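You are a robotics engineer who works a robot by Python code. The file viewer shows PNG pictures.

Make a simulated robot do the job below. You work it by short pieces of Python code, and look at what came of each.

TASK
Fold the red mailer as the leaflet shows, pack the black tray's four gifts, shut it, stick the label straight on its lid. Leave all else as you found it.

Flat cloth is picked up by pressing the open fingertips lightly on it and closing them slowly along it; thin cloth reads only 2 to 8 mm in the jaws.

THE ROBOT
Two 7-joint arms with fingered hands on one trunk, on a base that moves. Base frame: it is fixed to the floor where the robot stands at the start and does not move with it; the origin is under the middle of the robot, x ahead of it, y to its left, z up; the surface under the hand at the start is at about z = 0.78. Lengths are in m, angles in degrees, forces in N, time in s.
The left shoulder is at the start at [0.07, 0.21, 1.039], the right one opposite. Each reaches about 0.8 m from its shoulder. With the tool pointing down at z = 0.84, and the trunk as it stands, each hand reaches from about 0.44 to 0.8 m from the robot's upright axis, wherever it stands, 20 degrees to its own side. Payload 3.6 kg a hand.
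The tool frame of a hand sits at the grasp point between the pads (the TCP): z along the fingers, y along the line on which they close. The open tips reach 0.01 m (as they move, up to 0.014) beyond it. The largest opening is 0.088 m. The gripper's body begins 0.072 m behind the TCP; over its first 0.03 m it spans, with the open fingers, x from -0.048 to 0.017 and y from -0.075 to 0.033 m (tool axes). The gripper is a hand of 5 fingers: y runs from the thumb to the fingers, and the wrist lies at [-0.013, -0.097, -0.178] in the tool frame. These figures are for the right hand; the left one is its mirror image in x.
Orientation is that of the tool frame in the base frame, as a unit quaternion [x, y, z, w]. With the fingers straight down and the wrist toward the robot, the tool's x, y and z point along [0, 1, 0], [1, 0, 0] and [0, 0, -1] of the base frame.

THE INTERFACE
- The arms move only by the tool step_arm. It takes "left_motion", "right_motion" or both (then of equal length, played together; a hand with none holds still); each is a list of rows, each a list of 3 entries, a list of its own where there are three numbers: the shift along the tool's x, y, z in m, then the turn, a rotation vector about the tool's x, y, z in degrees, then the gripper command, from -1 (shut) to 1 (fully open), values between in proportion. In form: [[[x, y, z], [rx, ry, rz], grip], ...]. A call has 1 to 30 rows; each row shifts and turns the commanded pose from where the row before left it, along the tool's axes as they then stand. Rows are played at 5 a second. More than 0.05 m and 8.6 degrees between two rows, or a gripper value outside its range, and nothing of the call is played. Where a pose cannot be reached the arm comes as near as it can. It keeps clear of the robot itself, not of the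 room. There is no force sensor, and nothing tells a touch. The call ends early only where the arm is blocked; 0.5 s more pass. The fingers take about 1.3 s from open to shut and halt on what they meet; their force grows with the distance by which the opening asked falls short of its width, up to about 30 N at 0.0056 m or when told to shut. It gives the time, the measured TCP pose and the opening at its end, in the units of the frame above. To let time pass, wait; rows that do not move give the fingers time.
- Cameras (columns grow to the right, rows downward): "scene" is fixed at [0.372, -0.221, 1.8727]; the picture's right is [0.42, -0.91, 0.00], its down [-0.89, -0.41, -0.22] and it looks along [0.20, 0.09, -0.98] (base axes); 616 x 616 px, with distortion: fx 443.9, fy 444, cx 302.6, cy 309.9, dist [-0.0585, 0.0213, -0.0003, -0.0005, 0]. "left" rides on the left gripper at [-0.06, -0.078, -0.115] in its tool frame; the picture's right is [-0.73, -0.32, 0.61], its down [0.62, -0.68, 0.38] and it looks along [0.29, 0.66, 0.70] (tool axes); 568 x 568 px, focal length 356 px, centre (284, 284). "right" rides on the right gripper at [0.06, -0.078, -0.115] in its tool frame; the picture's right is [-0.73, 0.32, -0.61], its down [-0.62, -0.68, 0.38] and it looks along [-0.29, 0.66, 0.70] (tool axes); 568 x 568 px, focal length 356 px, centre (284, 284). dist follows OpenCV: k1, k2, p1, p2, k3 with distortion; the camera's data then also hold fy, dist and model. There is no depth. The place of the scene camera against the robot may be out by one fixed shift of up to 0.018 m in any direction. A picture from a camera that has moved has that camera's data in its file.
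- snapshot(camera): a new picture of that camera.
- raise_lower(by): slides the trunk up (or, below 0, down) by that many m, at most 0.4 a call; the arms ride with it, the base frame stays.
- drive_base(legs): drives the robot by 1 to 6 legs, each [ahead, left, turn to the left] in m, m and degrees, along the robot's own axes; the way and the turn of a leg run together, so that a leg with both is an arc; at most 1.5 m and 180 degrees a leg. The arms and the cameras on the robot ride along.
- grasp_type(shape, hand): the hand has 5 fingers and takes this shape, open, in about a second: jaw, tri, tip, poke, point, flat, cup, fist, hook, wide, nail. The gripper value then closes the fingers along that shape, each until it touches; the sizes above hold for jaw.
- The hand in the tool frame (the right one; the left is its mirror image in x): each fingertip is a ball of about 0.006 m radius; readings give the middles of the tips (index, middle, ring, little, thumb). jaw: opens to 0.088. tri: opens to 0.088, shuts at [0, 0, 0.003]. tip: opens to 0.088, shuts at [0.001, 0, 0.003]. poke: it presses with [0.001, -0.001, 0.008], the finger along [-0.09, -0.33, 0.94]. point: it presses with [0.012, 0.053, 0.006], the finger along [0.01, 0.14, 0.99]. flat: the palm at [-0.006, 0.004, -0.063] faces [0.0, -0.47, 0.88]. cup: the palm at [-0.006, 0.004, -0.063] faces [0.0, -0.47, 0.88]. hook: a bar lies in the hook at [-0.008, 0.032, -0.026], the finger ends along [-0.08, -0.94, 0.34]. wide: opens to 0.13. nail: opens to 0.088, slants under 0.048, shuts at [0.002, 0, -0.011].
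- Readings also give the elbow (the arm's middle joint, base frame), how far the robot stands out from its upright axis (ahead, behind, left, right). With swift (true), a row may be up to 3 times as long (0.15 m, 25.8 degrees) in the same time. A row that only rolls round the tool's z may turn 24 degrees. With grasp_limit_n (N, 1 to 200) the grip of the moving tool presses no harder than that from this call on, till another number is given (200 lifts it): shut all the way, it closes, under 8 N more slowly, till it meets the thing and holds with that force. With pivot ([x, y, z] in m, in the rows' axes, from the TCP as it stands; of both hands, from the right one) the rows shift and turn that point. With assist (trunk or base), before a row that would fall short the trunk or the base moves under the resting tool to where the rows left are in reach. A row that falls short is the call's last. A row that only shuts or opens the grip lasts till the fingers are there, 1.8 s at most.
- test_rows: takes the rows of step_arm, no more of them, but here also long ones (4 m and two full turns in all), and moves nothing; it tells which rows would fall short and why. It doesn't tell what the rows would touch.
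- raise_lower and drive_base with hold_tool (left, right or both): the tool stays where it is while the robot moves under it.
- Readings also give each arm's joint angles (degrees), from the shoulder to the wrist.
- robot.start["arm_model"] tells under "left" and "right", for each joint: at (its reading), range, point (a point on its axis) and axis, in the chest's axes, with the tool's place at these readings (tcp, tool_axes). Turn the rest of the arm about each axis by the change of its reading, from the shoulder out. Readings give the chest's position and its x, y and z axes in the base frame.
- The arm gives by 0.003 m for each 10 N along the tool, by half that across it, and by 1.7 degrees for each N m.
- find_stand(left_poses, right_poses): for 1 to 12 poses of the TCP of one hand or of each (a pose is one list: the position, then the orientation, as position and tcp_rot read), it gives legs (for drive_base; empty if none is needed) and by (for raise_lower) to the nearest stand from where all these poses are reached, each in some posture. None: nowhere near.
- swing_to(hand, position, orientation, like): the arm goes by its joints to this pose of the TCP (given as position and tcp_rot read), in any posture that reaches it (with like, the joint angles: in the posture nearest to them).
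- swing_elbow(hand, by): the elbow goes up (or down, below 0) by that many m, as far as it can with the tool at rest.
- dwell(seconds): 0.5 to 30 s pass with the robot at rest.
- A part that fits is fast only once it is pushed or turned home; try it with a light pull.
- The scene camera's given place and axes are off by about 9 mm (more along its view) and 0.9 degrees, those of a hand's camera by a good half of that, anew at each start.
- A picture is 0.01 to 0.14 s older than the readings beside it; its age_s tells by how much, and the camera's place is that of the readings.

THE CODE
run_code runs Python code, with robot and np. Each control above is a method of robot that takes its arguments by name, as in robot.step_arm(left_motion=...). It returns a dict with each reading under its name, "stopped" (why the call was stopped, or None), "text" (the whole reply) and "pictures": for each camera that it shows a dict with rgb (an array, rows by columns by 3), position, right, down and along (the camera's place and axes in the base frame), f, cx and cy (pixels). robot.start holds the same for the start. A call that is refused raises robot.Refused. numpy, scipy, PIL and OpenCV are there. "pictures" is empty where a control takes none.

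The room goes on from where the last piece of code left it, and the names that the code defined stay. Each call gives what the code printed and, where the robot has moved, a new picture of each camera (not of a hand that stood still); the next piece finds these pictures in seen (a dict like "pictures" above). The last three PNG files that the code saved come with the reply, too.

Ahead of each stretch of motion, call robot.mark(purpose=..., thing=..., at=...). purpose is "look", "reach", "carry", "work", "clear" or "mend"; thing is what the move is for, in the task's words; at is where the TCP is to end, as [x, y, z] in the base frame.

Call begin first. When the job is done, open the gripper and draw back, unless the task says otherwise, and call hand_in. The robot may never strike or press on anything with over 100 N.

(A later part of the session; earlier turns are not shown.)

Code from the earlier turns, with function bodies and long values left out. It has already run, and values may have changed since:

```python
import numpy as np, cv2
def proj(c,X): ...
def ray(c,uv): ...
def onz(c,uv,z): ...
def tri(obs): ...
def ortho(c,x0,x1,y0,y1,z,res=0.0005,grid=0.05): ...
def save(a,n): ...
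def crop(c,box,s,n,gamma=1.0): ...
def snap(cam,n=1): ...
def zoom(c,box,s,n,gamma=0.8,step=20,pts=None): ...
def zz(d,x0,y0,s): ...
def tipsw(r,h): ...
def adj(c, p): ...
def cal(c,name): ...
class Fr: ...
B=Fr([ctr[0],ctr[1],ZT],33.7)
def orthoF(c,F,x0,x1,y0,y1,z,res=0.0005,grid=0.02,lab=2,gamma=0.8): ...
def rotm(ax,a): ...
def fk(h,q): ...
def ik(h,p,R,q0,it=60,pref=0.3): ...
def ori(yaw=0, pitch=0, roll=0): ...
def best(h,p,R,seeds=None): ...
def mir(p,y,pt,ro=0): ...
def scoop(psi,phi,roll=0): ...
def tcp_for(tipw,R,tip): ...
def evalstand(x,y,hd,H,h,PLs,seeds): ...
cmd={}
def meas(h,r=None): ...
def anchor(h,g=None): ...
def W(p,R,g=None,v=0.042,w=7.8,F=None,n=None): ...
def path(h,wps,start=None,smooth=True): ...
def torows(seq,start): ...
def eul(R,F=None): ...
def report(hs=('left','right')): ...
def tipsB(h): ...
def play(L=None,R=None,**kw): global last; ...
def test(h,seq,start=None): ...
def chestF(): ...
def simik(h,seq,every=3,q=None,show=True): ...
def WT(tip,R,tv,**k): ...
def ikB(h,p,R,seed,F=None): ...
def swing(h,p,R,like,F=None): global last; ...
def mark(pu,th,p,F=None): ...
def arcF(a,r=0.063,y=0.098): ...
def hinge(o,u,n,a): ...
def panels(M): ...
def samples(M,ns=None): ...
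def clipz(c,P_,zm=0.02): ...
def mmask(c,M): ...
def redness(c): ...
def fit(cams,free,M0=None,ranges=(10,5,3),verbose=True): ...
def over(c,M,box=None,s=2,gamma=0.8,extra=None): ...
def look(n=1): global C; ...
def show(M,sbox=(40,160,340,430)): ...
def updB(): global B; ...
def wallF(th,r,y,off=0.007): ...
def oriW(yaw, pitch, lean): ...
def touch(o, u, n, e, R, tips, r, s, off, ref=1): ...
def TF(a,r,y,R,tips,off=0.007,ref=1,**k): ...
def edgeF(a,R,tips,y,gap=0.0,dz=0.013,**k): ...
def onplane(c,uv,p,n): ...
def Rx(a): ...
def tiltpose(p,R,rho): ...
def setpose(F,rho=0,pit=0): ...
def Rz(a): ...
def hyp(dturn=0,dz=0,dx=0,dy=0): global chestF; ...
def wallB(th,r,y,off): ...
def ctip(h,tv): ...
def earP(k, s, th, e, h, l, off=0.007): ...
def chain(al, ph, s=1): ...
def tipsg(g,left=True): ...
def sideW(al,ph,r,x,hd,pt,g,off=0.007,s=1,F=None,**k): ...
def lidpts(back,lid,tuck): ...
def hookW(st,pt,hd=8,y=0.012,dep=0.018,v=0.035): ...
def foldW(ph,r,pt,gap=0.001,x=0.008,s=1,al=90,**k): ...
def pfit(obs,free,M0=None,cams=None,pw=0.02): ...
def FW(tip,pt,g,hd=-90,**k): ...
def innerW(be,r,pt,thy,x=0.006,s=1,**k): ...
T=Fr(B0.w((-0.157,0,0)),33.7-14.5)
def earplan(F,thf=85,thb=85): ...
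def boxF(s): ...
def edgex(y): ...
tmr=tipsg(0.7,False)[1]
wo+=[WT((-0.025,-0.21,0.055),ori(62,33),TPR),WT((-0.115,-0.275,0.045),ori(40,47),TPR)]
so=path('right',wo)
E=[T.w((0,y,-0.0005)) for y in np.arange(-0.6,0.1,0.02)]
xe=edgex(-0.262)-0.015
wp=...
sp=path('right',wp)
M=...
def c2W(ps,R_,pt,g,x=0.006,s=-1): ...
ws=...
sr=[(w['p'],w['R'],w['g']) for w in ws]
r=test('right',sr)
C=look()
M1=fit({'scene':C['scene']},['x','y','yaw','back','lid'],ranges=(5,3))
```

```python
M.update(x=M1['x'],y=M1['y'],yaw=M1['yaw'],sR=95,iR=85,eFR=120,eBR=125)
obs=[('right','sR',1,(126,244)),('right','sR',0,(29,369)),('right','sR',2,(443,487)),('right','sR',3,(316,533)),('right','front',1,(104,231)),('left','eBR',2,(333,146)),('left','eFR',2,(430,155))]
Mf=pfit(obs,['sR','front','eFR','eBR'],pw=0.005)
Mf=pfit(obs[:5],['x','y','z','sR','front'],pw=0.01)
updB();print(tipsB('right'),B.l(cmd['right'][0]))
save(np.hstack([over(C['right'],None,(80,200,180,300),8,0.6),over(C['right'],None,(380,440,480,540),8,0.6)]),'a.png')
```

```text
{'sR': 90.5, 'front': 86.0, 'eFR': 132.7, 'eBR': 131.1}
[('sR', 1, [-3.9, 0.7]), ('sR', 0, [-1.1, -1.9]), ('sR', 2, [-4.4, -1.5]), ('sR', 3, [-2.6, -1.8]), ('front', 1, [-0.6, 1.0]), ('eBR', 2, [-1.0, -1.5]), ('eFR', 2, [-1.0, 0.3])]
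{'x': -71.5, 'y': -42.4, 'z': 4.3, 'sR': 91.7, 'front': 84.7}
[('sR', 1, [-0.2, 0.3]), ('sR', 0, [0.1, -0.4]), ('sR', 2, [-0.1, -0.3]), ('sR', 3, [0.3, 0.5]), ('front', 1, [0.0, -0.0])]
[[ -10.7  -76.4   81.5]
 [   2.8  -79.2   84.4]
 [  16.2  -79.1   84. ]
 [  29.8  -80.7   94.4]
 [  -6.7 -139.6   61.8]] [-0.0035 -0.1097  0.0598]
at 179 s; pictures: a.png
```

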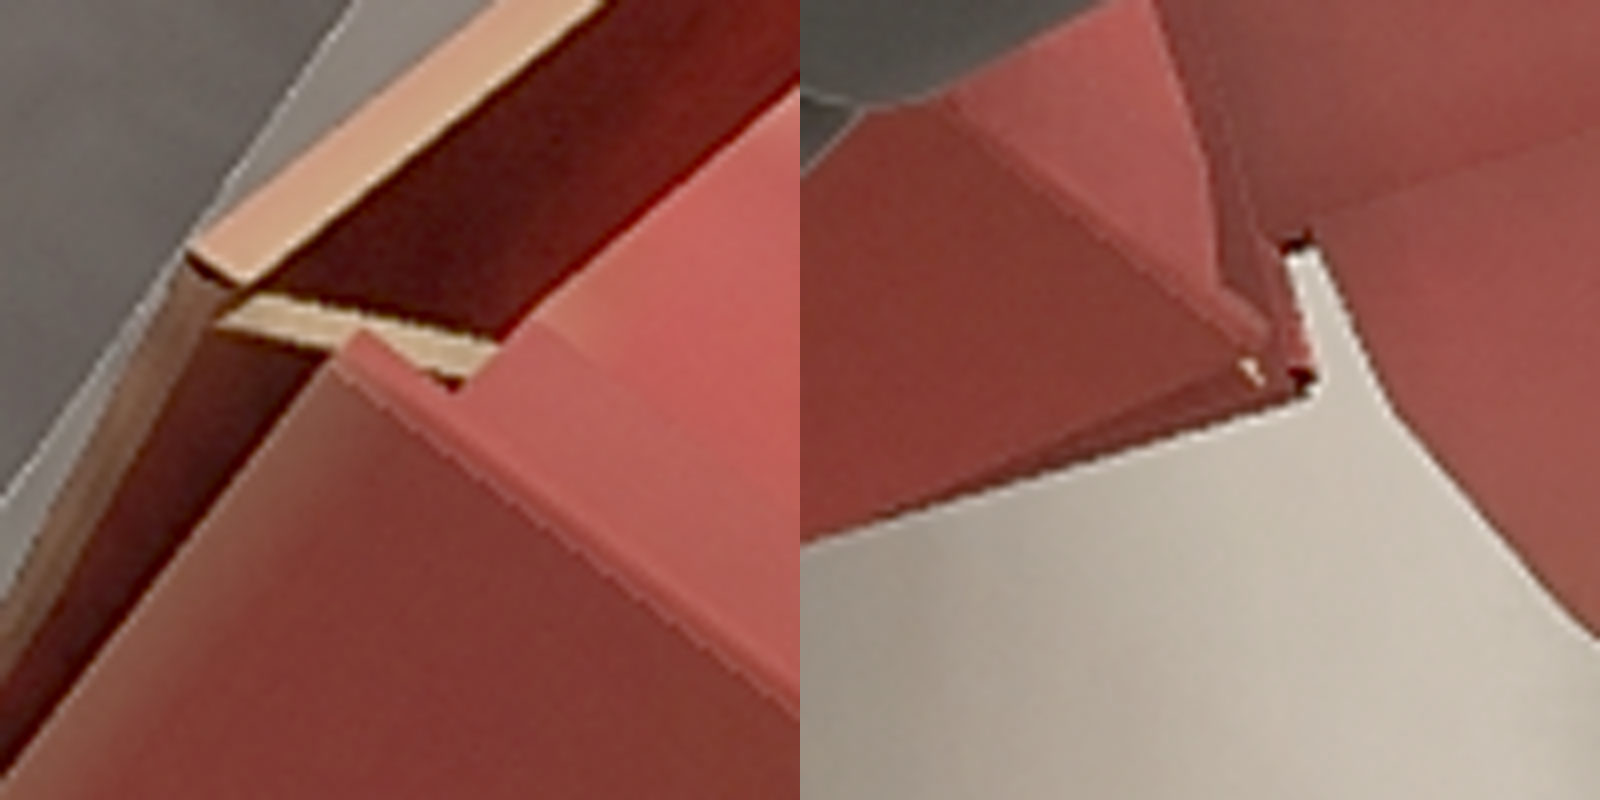

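```python
g0=cmd['right'][2];t=tipsg(g0,False)[1]
wr=[WT((0.006,-0.079,0.086),ori(90,21),t,n=2),WT((0.006,-0.084,0.093),ori(90,25),t,n=2)]
sr=path('right',wr)
mark('mend','red mailer: free the right ears from under the inner wall',B.l(wr[-1]['p']))
play(R=sr)
print(tipsB('right'))
C=look();M.update(sR=90,iR=82,eFR=92,eBR=92)
M1=fit({'scene':C['scene']},['x','y','yaw','back','lid'],ranges=(5,3));show(M)
```

```text
t 180.8 rows 4
right tcp [  -3.9 -113.    82.8] ypr [90.1 24.9  0.1] err [-0.9  1.4  0.6] aerr [-0.1  0.1  0.1] open 0.0533 q [  82   48 -116  118  -48    9  113]
[[  -9.7  -82.5   92.8]
 [   5.7  -81.9   93.5]
 [  18.4  -83.8   96.4]
 [  32.2  -86.4  106.3]
 [  -3.7 -141.6   67.3]]
{'x': -72.2, 'y': -39.4, 'yaw': -24.5, 'back': 84.6, 'lid': -1.1} n [290] mad 0.53
at 181 s; pictures: scene, right, a.png, b.png
```

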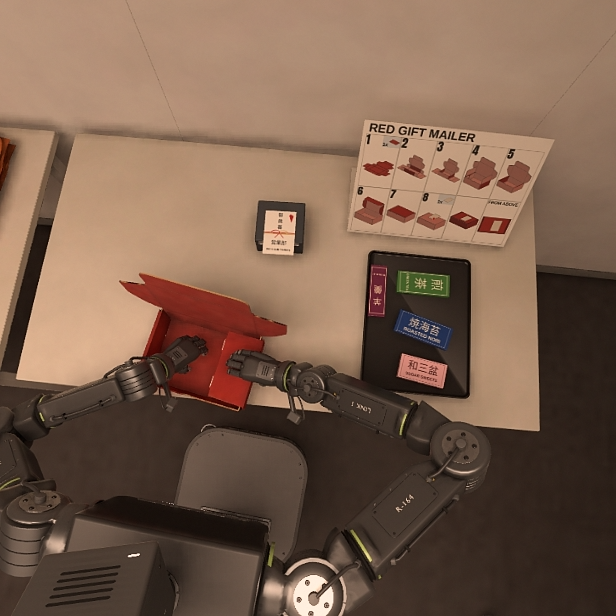

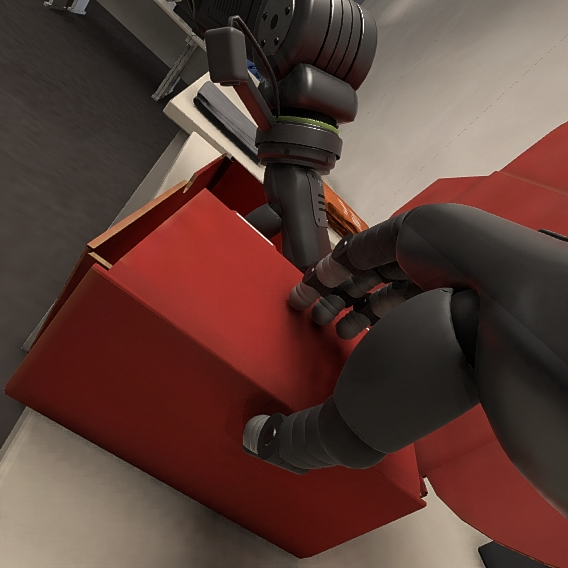

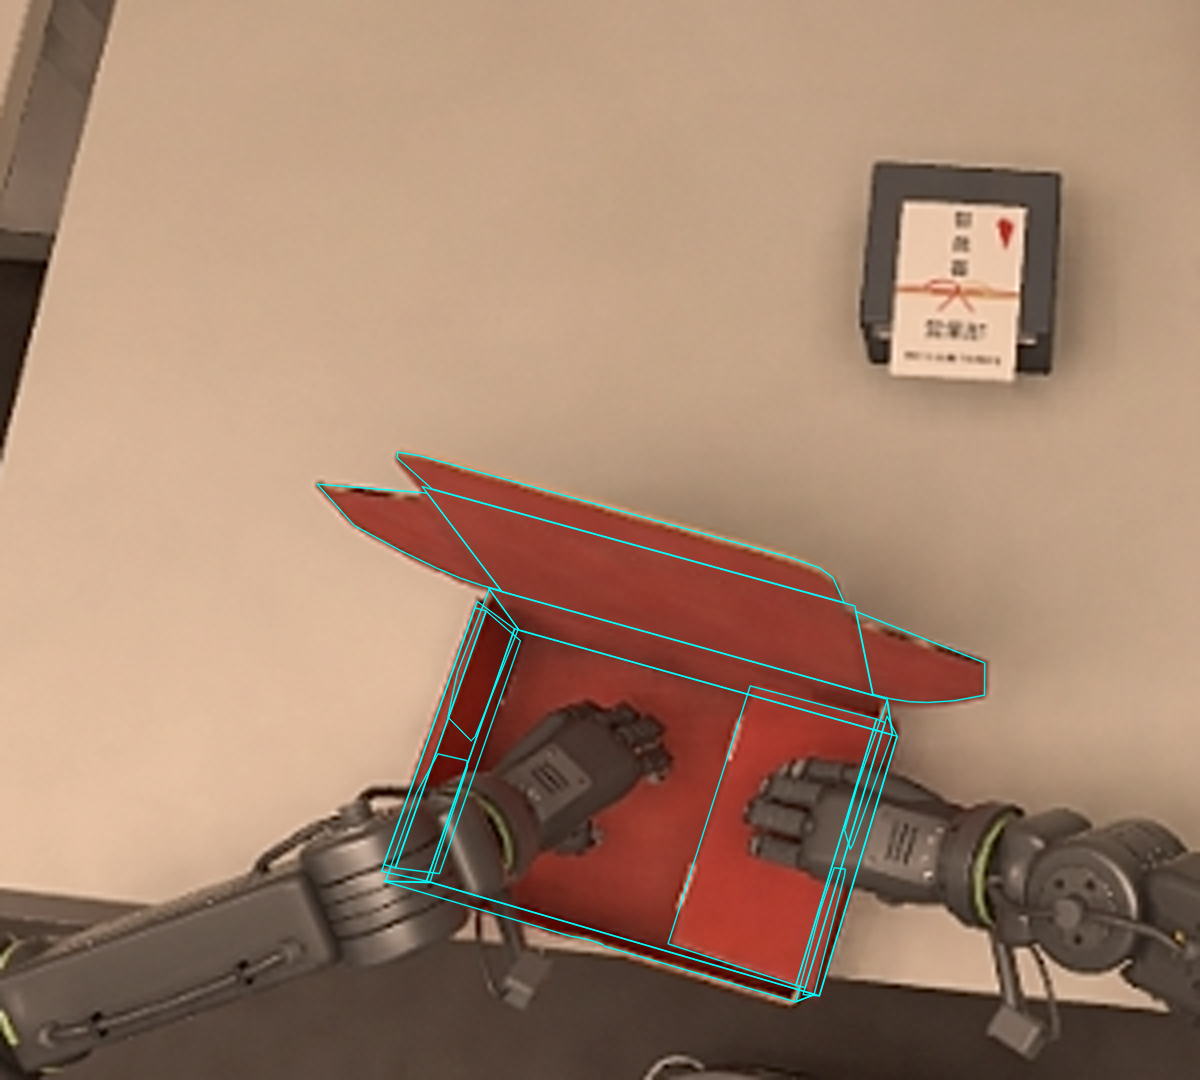

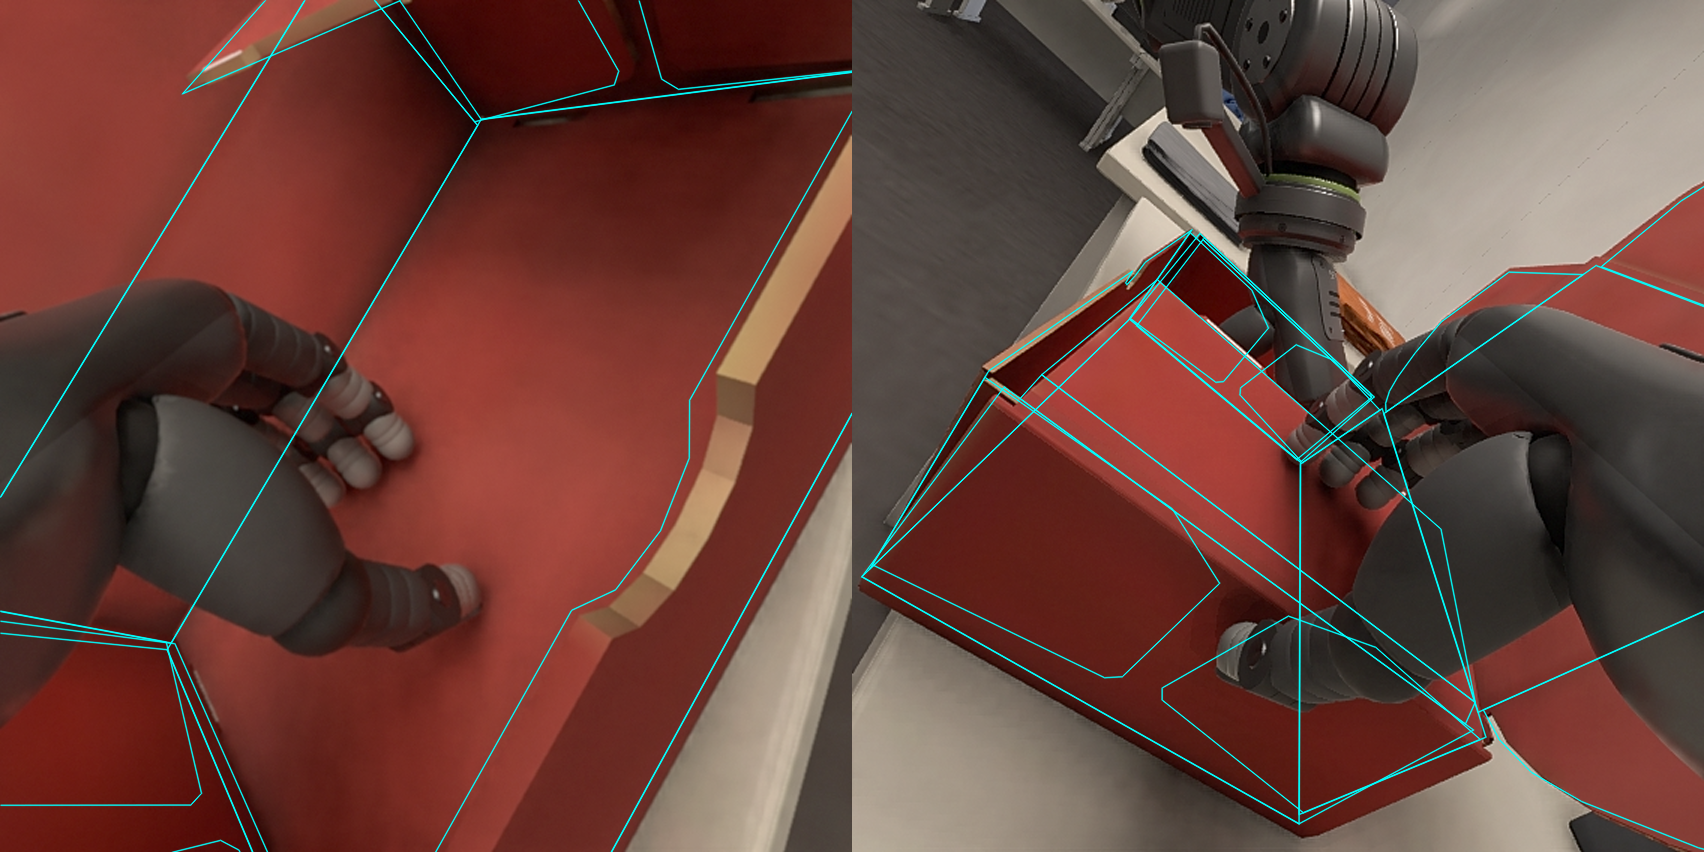

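```python
save(np.hstack([over(C['right'],None,(60,215,160,315),8,0.6),over(C['right'],None,(370,450,470,550),8,0.6)]),'a.png')
obs=[('right','sR',1,(93.5,266)),('right','sR',0,(5,391)),('right','sR',2,(426,504)),('right','sR',3,(303,558)),('right','front',1,(87.5,246.5))]
Mf=pfit(obs,['x','y','z','yaw','sR','front'],pw=0.01)
```

```text
{'x': -72.7, 'y': -43.1, 'z': 2.6, 'yaw': -24.5, 'sR': 86.8, 'front': 85.3}
[('sR', 1, [0.4, 0.1]), ('sR', 0, [-0.4, -0.2]), ('sR', 2, [0.1, 0.2]), ('sR', 3, [-0.1, -0.2]), ('front', 1, [-0.0, 0.1])]
at 181 s; pictures: a.png
```

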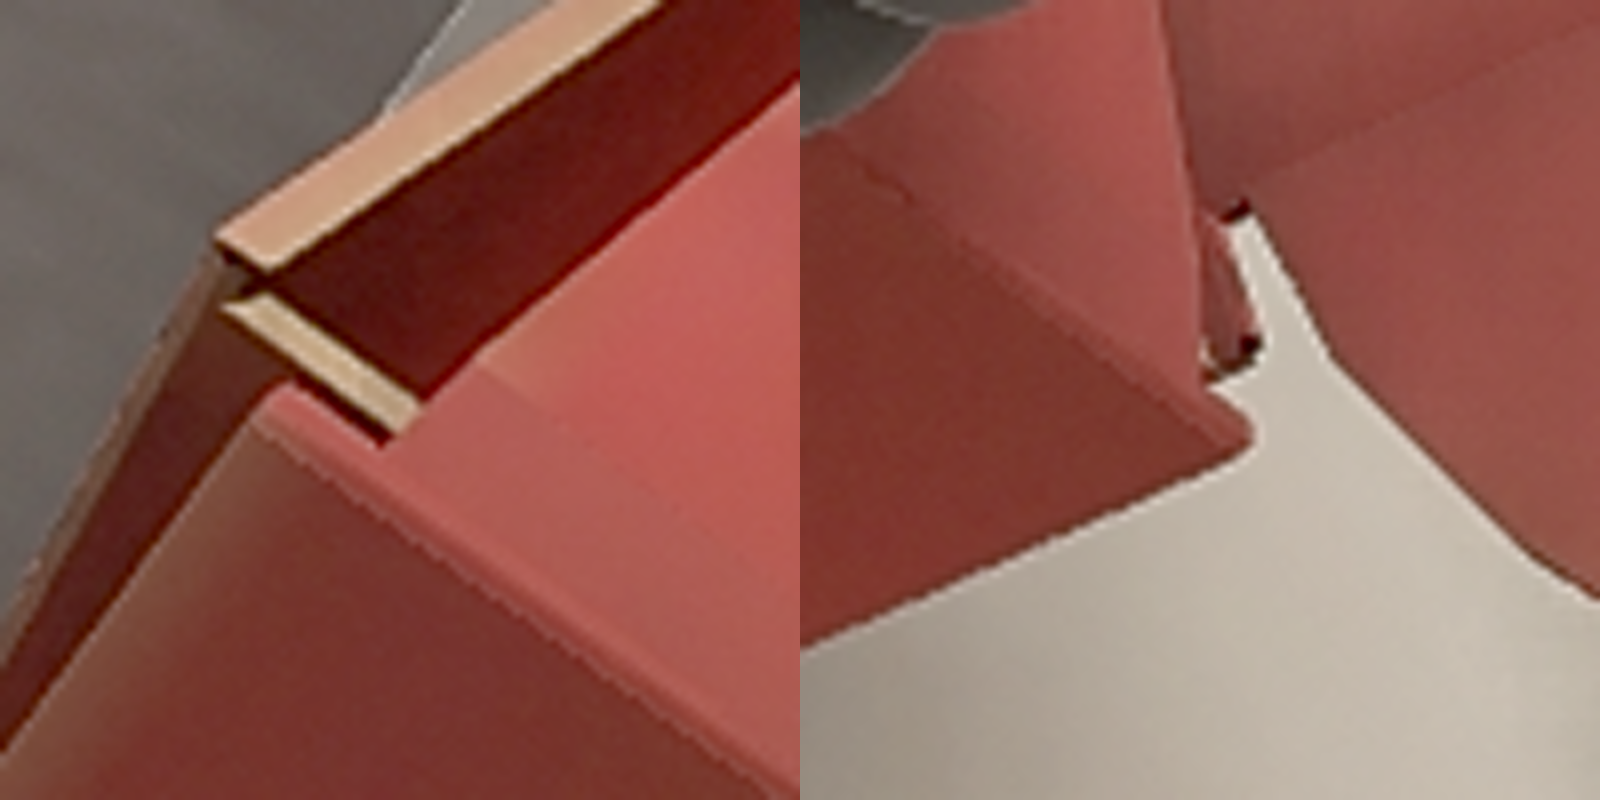

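```python
M.update(x=-72.5,y=-42.5,yaw=-24.5);updB()
print(ctip('right',tipsg(g0,False)[1])*1000,tipsB('right')[[1,4]])
t=tipsg(0.085,False)[1]
ws=[WT((0.006,-0.0788,0.088),ori(90,20),t,g=0.085),WT((0.006,-0.0785,0.084),ori(90,19),t,g=0.085),WT((0.006,-0.078,0.078),ori(90,18),t,g=0.085),WT((0.006,-0.0782,0.071),ori(90,17),t,g=0.085)]
sr=[(w['p'],w['R'],w['g']) for w in ws]
for p,R,g in sr: print(round(g,2),(np.array([B.l(p+R@t) for t in tipsg(g,False)[[1,4]]])*1000).round(1).tolist())
mark('work','red mailer: fold the right inner wall over the ears',B.l(ws[-1]['p']))
play(R=sr)
print(tipsB('right'))
C=look();save(np.hstack([over(C['left'],None,None,1.5,0.7),over(C['right'],None,None,1.5,0.7)]),'b.png')
```

```text
[  4.4962 -80.1681  93.    ] [[   4.2  -78.    93.5]
 [  -5.2 -137.8   67.3]]
0.09 [[6.0, -78.8, 88.0], [-3.0, -135.7, 68.4]]
0.09 [[6.0, -78.5, 84.0], [-3.0, -135.8, 65.4]]
0.09 [[6.0, -78.0, 78.0], [-3.0, -135.6, 60.4]]
0.09 [[6.0, -78.2, 71.0], [-3.0, -136.1, 54.4]]
t 182.2 rows 4
right tcp [  -5.1 -109.2   73.8] ypr [90.  18.1 -0.1] err [-2.1 -1.5  8.7] aerr [ 1.1 -0.1 -0. ] open 0.0322 q [  95   40 -129  118  -47    3  120]
[[ -10.4  -87.    78. ]
 [   3.5  -87.2   78.2]
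 [  18.   -89.7   80.1]
 [  30.6  -91.5   89.7]
 [  -5.4 -128.    65.1]]
at 183 s; pictures: scene, right, b.png
```

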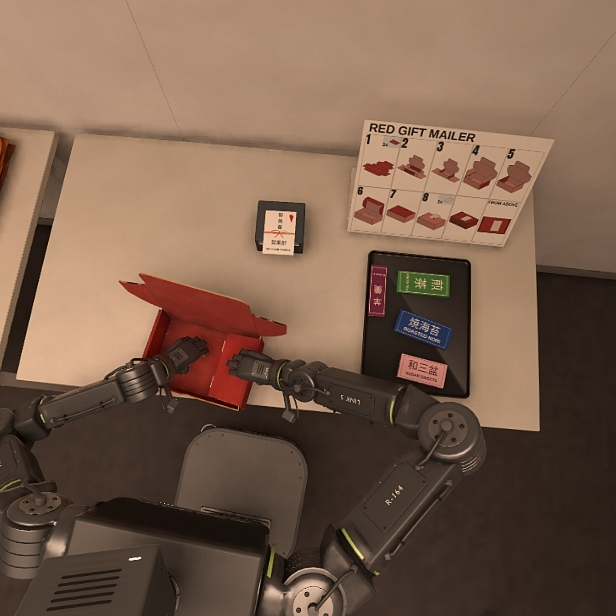

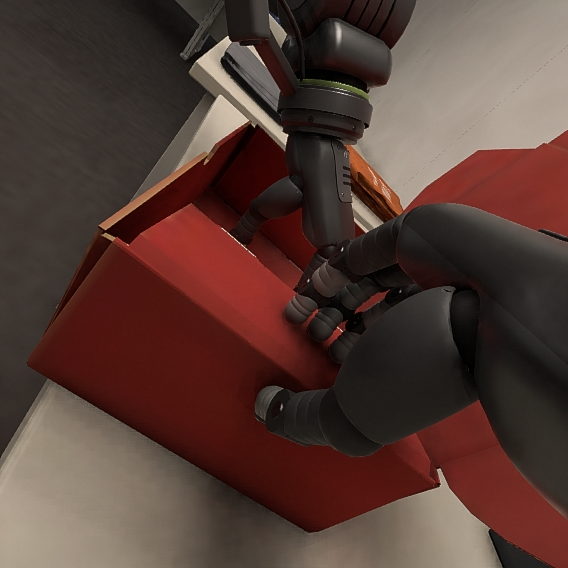

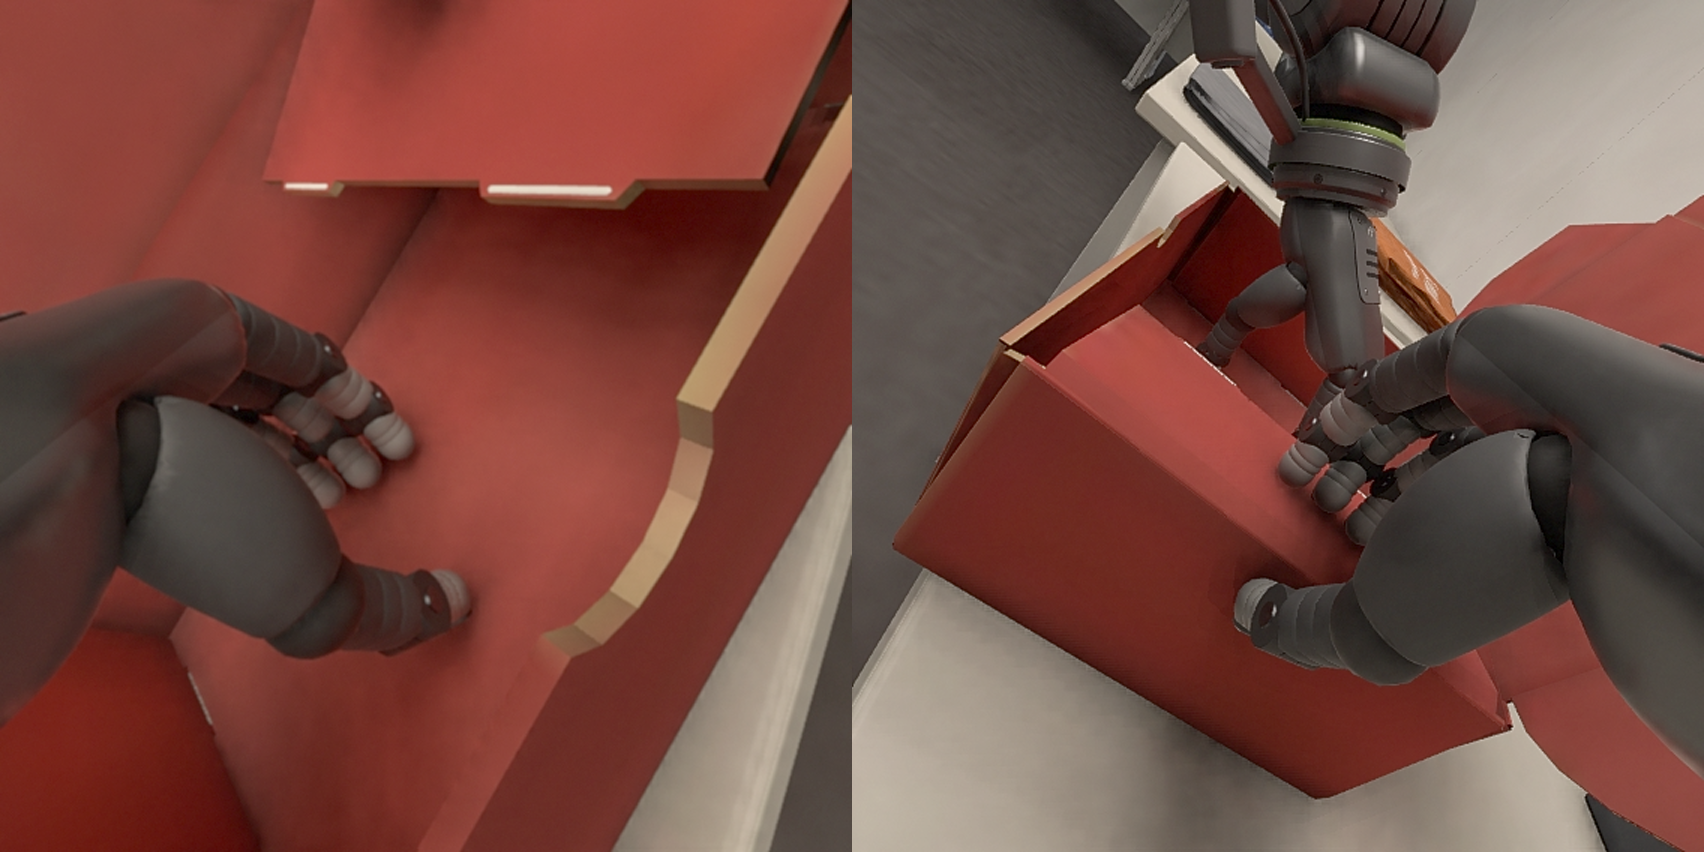

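```python
a=over(C['right'],None,(75,195,175,295),8,0.6)
Mt=dict(M);Mt['front']=85
for e,col in ((90,(0,255,255)),(100,(0,255,0)),(110,(255,255,0))):
    Mt['eFR']=e;P=panels(Mt)['eFR'];uv=proj(C['right'],np.array([P[5],P[5]+(P[4]-P[5])*0.35]))
    uv=(uv-uv[0]+[103,236]-[75,195]+0.5)*8
    cv2.line(a,tuple(uv[0].astype(int)),tuple(uv[1].astype(int)),col,1,cv2.LINE_AA)
save(np.hstack([a,over(C['right'],None,(380,440,480,540),8,0.6)]),'a.png')
save(over(C['left'],None,(440,0,568,160),6,0.5),'b.png')
for uv,x in (((176,120),0.0755),((511,121),-0.0755)):
    print(B.l(onplane(C['left'],uv,B.w((x,0,0)),B.R[:,0]))*1000)
print(fit({'scene':C['scene']},['x','y','yaw','back','lid'],ranges=(5,3))['x'])
```

```text
[ 75.5    -44.0888  62.8571]
[-75.5    -47.9768  56.9404]
{'x': -71.9, 'y': -39.1, 'yaw': -24.5, 'back': 84.6, 'lid': -1.0} n [268] mad 0.4
-71.90562699704103
at 183 s; pictures: a.png, b.png
```

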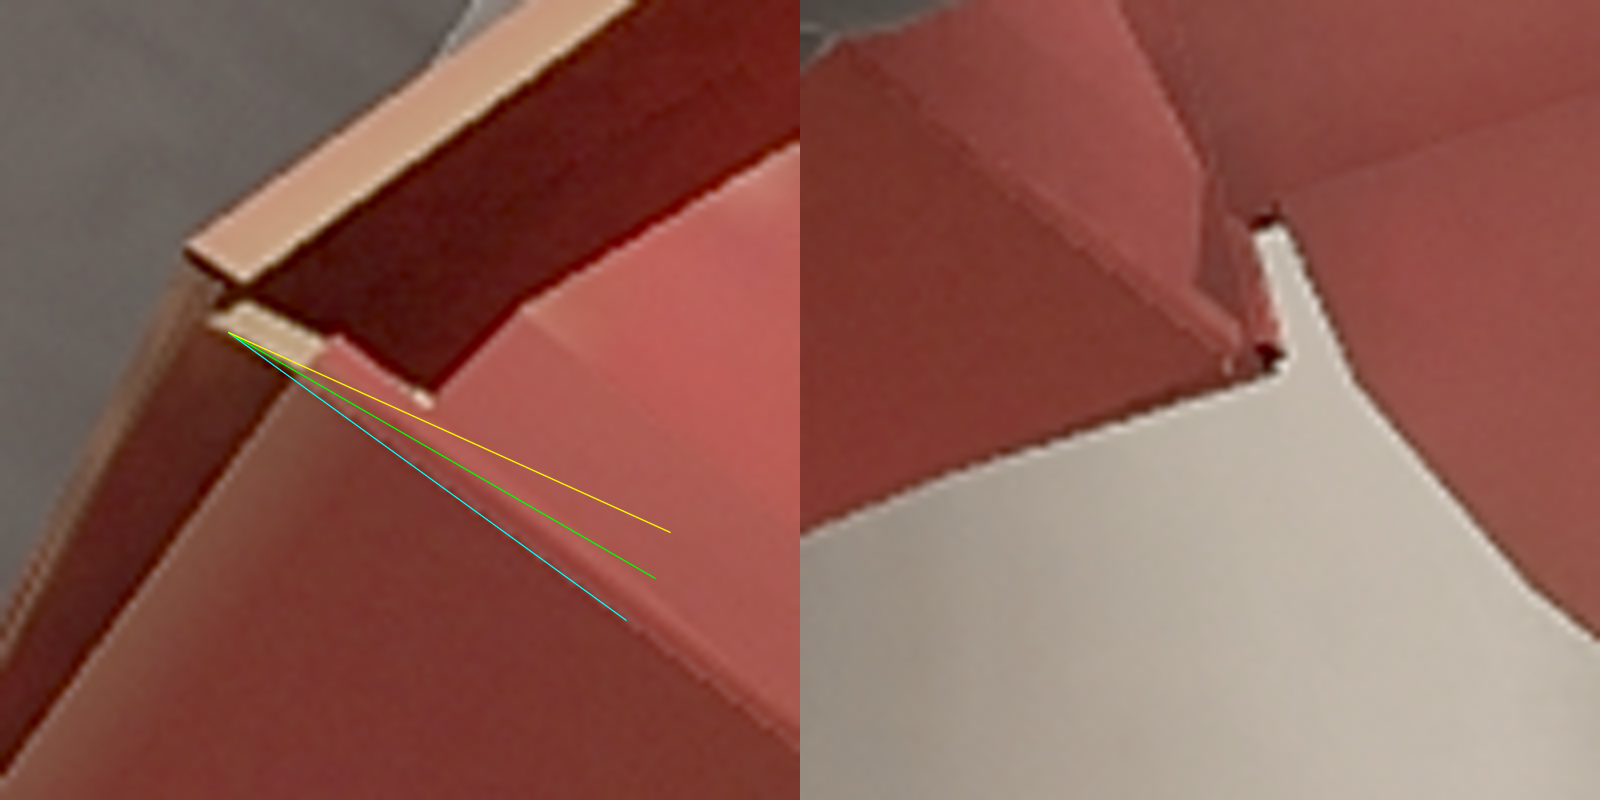

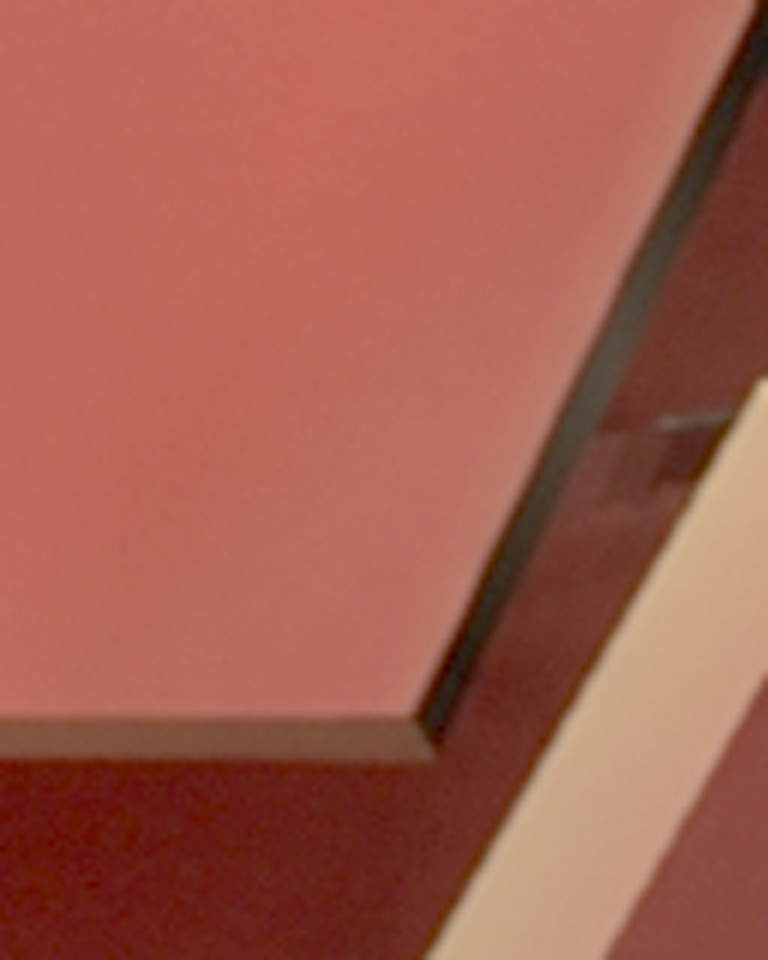

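```python
t=tipsg(0.17,False)[1]
ws=[WT((0.006,-0.077,0.082),ori(90,18),t,g=0.17),WT((0.006,-0.076,0.088),ori(90,18),t,g=0.17),WT((0.006,-0.077,0.089),ori(90,19),t,g=0.17),WT((0.006,-0.081,0.089),ori(90,22),t,g=0.17)]
sr=[(w['p'],w['R'],w['g']) for w in ws]
mark('mend','red mailer: free the right ears from under the inner wall',B.l(ws[-1]['p']))
play(R=sr)
print(tipsB('right'))
C=look();save(np.hstack([over(C['left'],None,None,1.5,0.7),over(C['right'],None,None,1.5,0.7)]),'b.png')
save(np.hstack([over(C['right'],None,(60,205,160,305),8,0.6),over(C['right'],None,(370,440,470,540),8,0.6)]),'a.png')
```

```text
t 184.1 rows 4
right tcp [  -5.2 -110.9   79.7] ypr [90.1 22.  -0.1] err [-2.2  0.7 -0.2] aerr [-0.  -0.1  0.1] open 0.0527 q [  88   45 -122  118  -48    7  116]
[[ -10.6  -80.5   89.4]
 [   3.5  -78.6   89.8]
 [  17.1  -81.6   91.4]
 [  30.8  -83.9  101.3]
 [  -5.2 -139.8   65. ]]
at 184 s; pictures: scene, right, b.png, a.png
```

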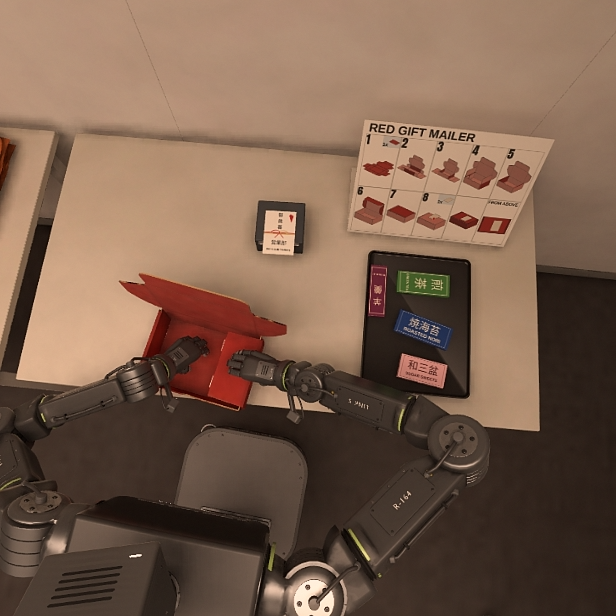

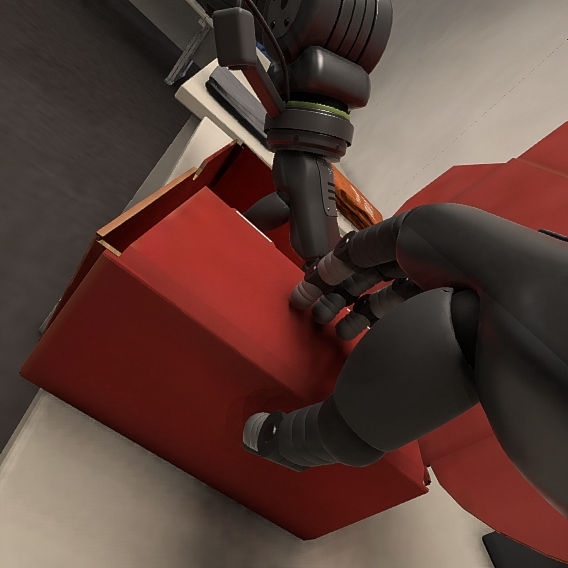

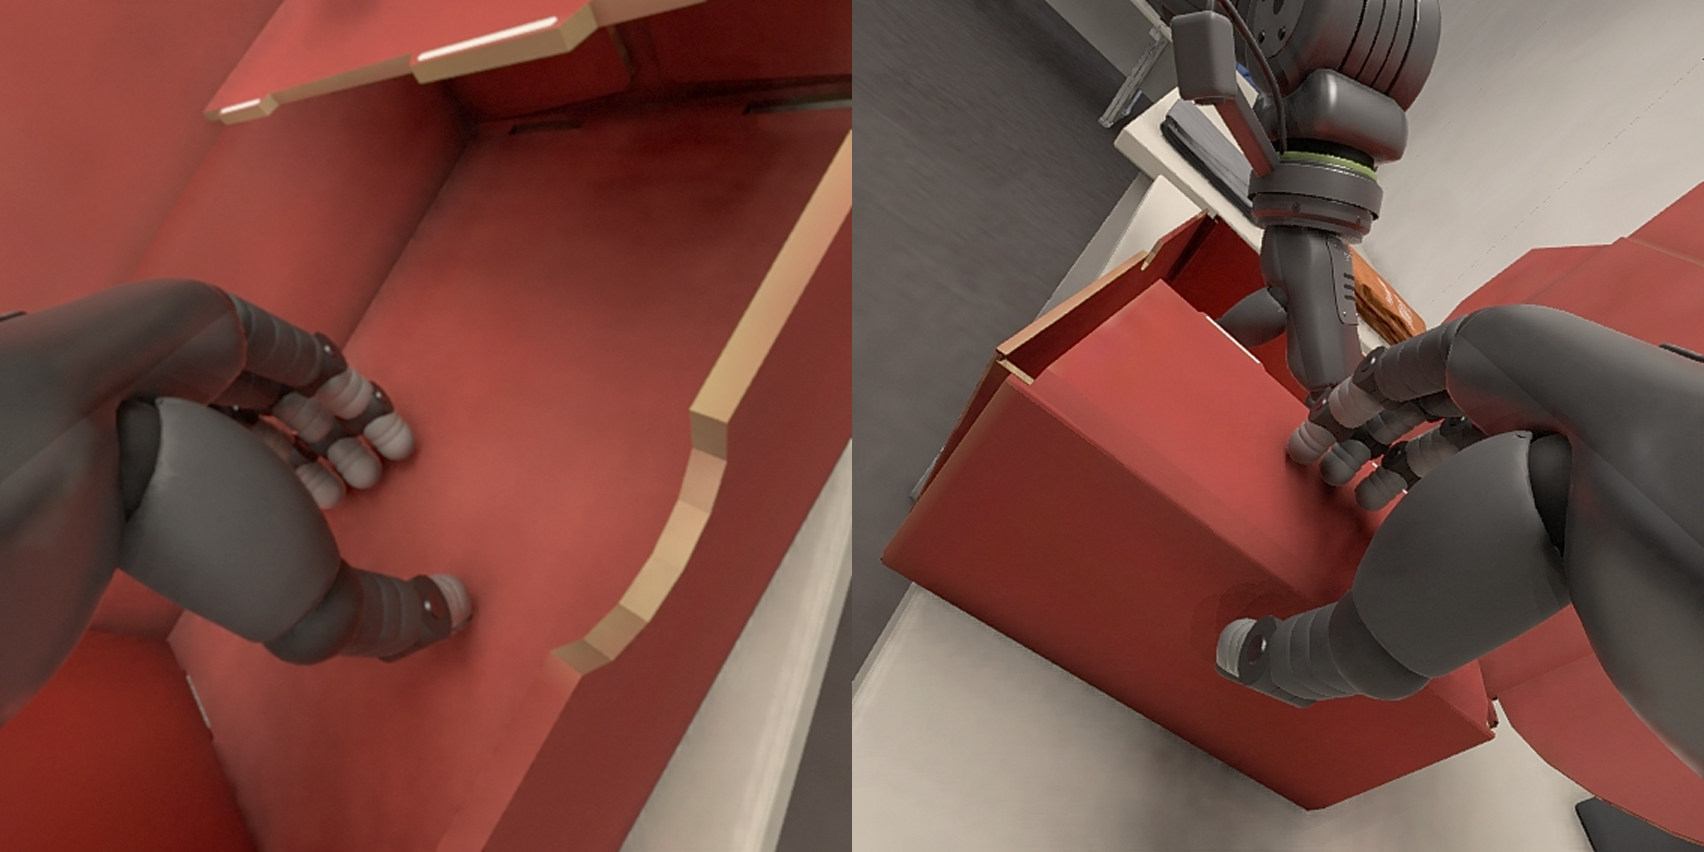

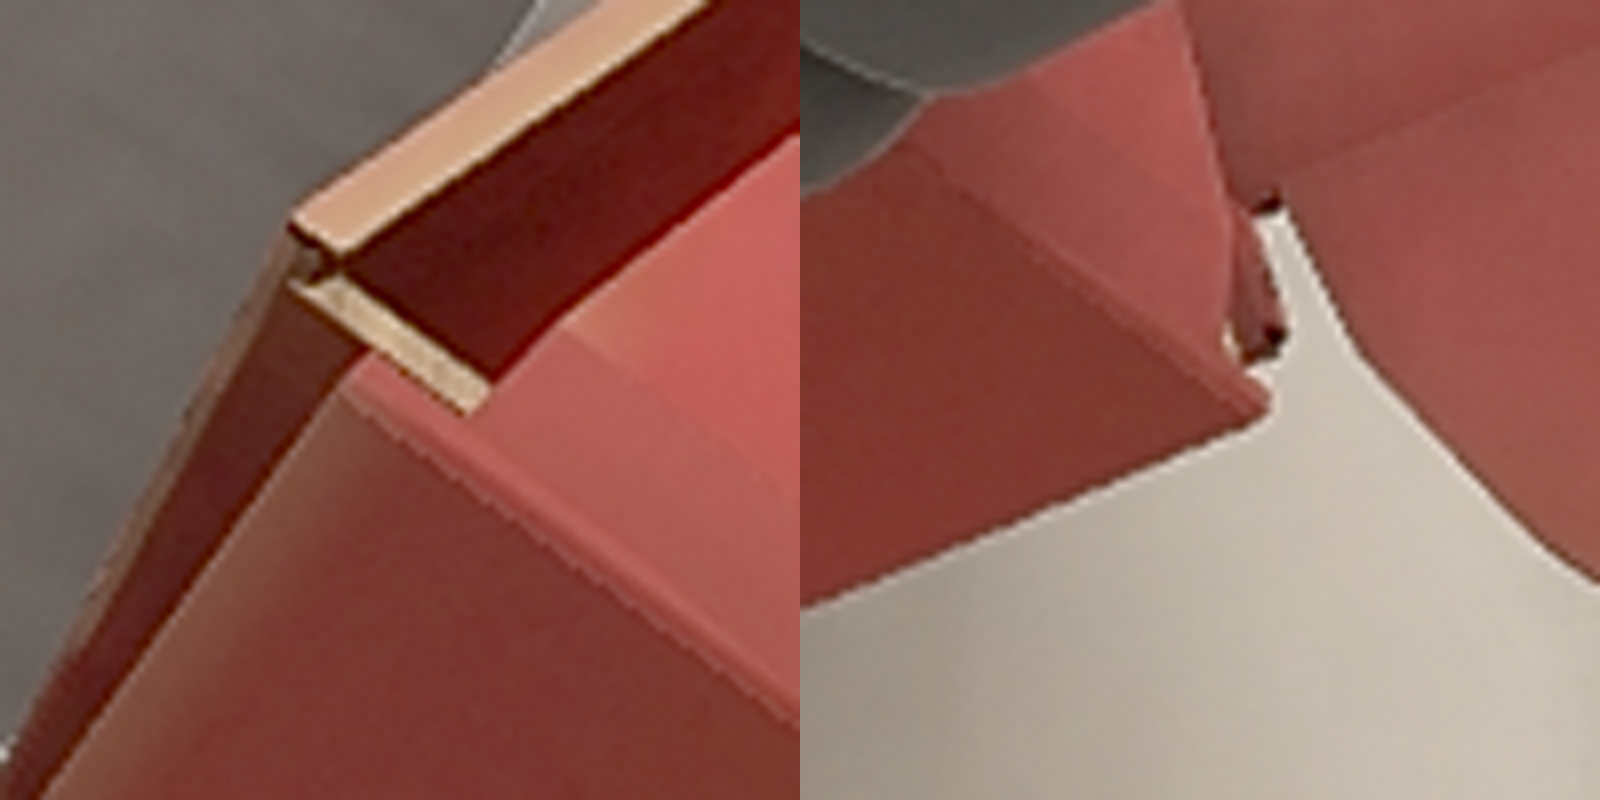

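```python
ws=[WT((0.006,-0.0803,0.0825),ori(90,23),t,g=0.17),WT((0.006,-0.0816,0.077),ori(90,24),t,g=0.17),WT((0.006,-0.0838,0.0715),ori(90,25),t,g=0.17),WT((0.006,-0.087,0.066),ori(90,26),t,g=0.17)]
sr=[(w['p'],w['R'],w['g']) for w in ws]
mark('work','red mailer: fold the right inner wall over the ears',B.l(ws[-1]['p']))
play(R=sr)
print(tipsB('right'))
C=look();save(np.hstack([over(C['left'],None,None,1.5,0.7),over(C['right'],None,None,1.5,0.7)]),'b.png')
```

```text
t 185.7 rows 4
right tcp [  -5.2 -115.7   57.6] ypr [90.5 26.   0. ] err [-2.2  1.2  2.8] aerr [-0.   0.   0.5] open 0.0543 q [  70   50 -106  114  -51   13  109]
[[ -10.7  -85.2   68.2]
 [   3.1  -84.8   69.2]
 [  17.   -87.1   71.3]
 [  30.7  -90.1   81. ]
 [  -5.1 -143.5   40.9]]
at 186 s; pictures: scene, right, b.png
```

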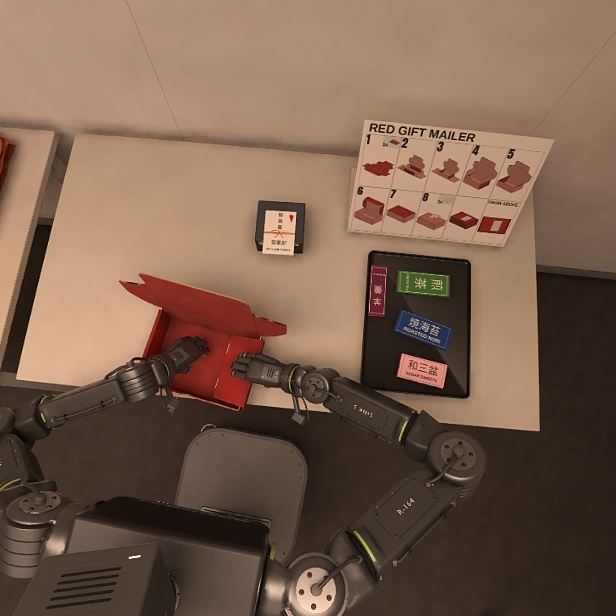

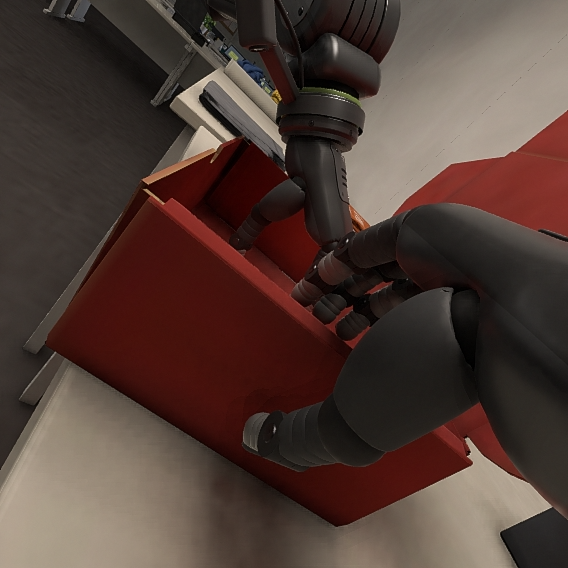

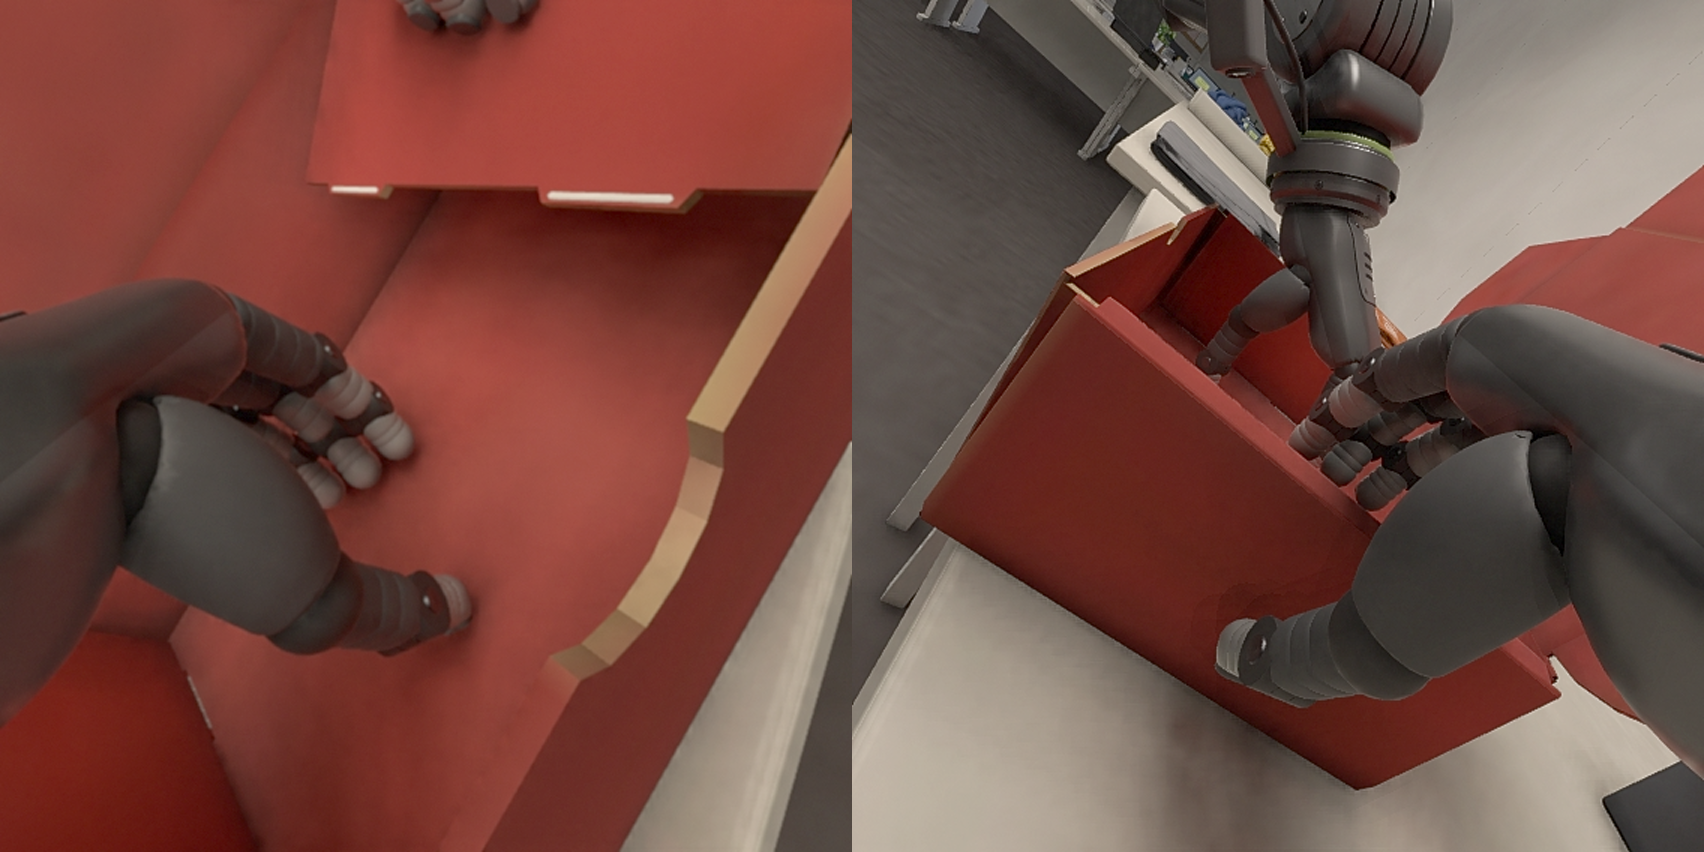

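```python
ws=[innerW(36,0.042,18,0.1335,s=-1),innerW(48,0.044,11,0.133,s=-1),innerW(60,0.044,6,0.133,s=-1),innerW(70,0.043,4,0.133,s=-1)]
for w in ws: w['p']=w['p']+[0,0,0.002]
ws+=[W((-0.003,-0.1205,0.0415),ori(90,4),g=-0.8),W((-0.003,-0.1225,0.0425),ori(90,5),g=-1)]
sr=[(w['p'],w['R'],w['g']) for w in ws];sr+=[sr[-1]]*3
for p,R,g in sr[:6]: print(round(g,2),(B.l(p)*1000).round(1),(np.array([B.l(p+R@t) for t in tipsg(g,False)[[1,4]]])*1000).round(1).tolist())
simik('right',sr,every=2);print(test('right',sr)['text'][:30])
mark('work','red mailer: press the right inner wall out against the ears',(-0.003,-0.1225,0.0425))
play(R=sr)
print(tipsB('right'))
C=look();save(np.hstack([over(C['left'],None,None,1.5,0.7),over(C['right'],None,None,1.5,0.7)]),'b.png')
```

```text
-0.03 [  -3.  -107.7   55.4] [[6.0, -80.9, 61.0], [-3.0, -133.5, 44.9]]
-0.17 [  -3.  -108.9   50.3] [[6.0, -84.4, 52.0], [-3.0, -132.9, 43.4]]
-0.33 [  -3.  -111.9   46.2] [[6.0, -90.9, 45.4], [-3.0, -132.9, 41.7]]
-0.49 [  -3.  -115.1   43.8] [[6.0, -97.7, 42.0], [-3.0, -132.9, 40.0]]
-0.8 [  -3.  -120.5   41.5] [[6.0, -109.9, 39.2], [-3.0, -131.6, 37.9]]
-1 [  -3.  -122.5   42.5] [[6.0, -116.3, 40.0], [-3.0, -129.2, 38.9]]
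0 [  89.   40. -126.  115.  -57.    5.  127.] e0.0 a0.0 m21 elb [ -36. -494.  357.] wr [  10. -255.  195.]
2 [ 106.   23. -144.  115.  -43.   -3.  129.] e0.0 a0.0 m3 elb [  -9. -418.  434.] wr [  10. -227.  213.]
4 [ 106.   22. -145.  115.  -34.   -2.  120.] e0.0 a0.0 m1 elb [  -9. -415.  438.] wr [  10. -230.  212.]
6 [ 106.   24. -144.  116.  -30.   -2.  115.] e0.0 a0.0 m2 elb [ -11. -425.  433.] wr [  10. -234.  211.]
8 [ 105.   25. -144.  116.  -26.   -2.  110.] e0.0 a0.0 m2 elb [ -11. -425.  432.] wr [  10. -234.  211.]
min margin 1.8 bad 0
right every row is in reach
right fingertips at the last pose, as now bent (base frame): [[0.392, -0.068, 0.824], [0.406, -0.065, 0.825], [0.42, -0.064, 0.828], [0.433, -0.062, 0.838], [0.407, -0.131, 0.819]]
every row is in reach
right fi
t 188.2 rows 9
right tcp [  -5.7 -121.2   42.8] ypr [90.1  4.8 -0.2] err [-2.7  1.3  0.3] aerr [-0.2 -0.2  0.1] open 0.0233 q [ 107   23 -146  117  -46   -4  132]
[[ -10.8 -102.5   41.6]
 [   2.8 -101.1   42.1]
 [  17.   -99.7   44. ]
 [  29.9 -105.5   54.1]
 [  -6.4 -128.7   42. ]]
at 188 s; pictures: scene, right, b.png
```

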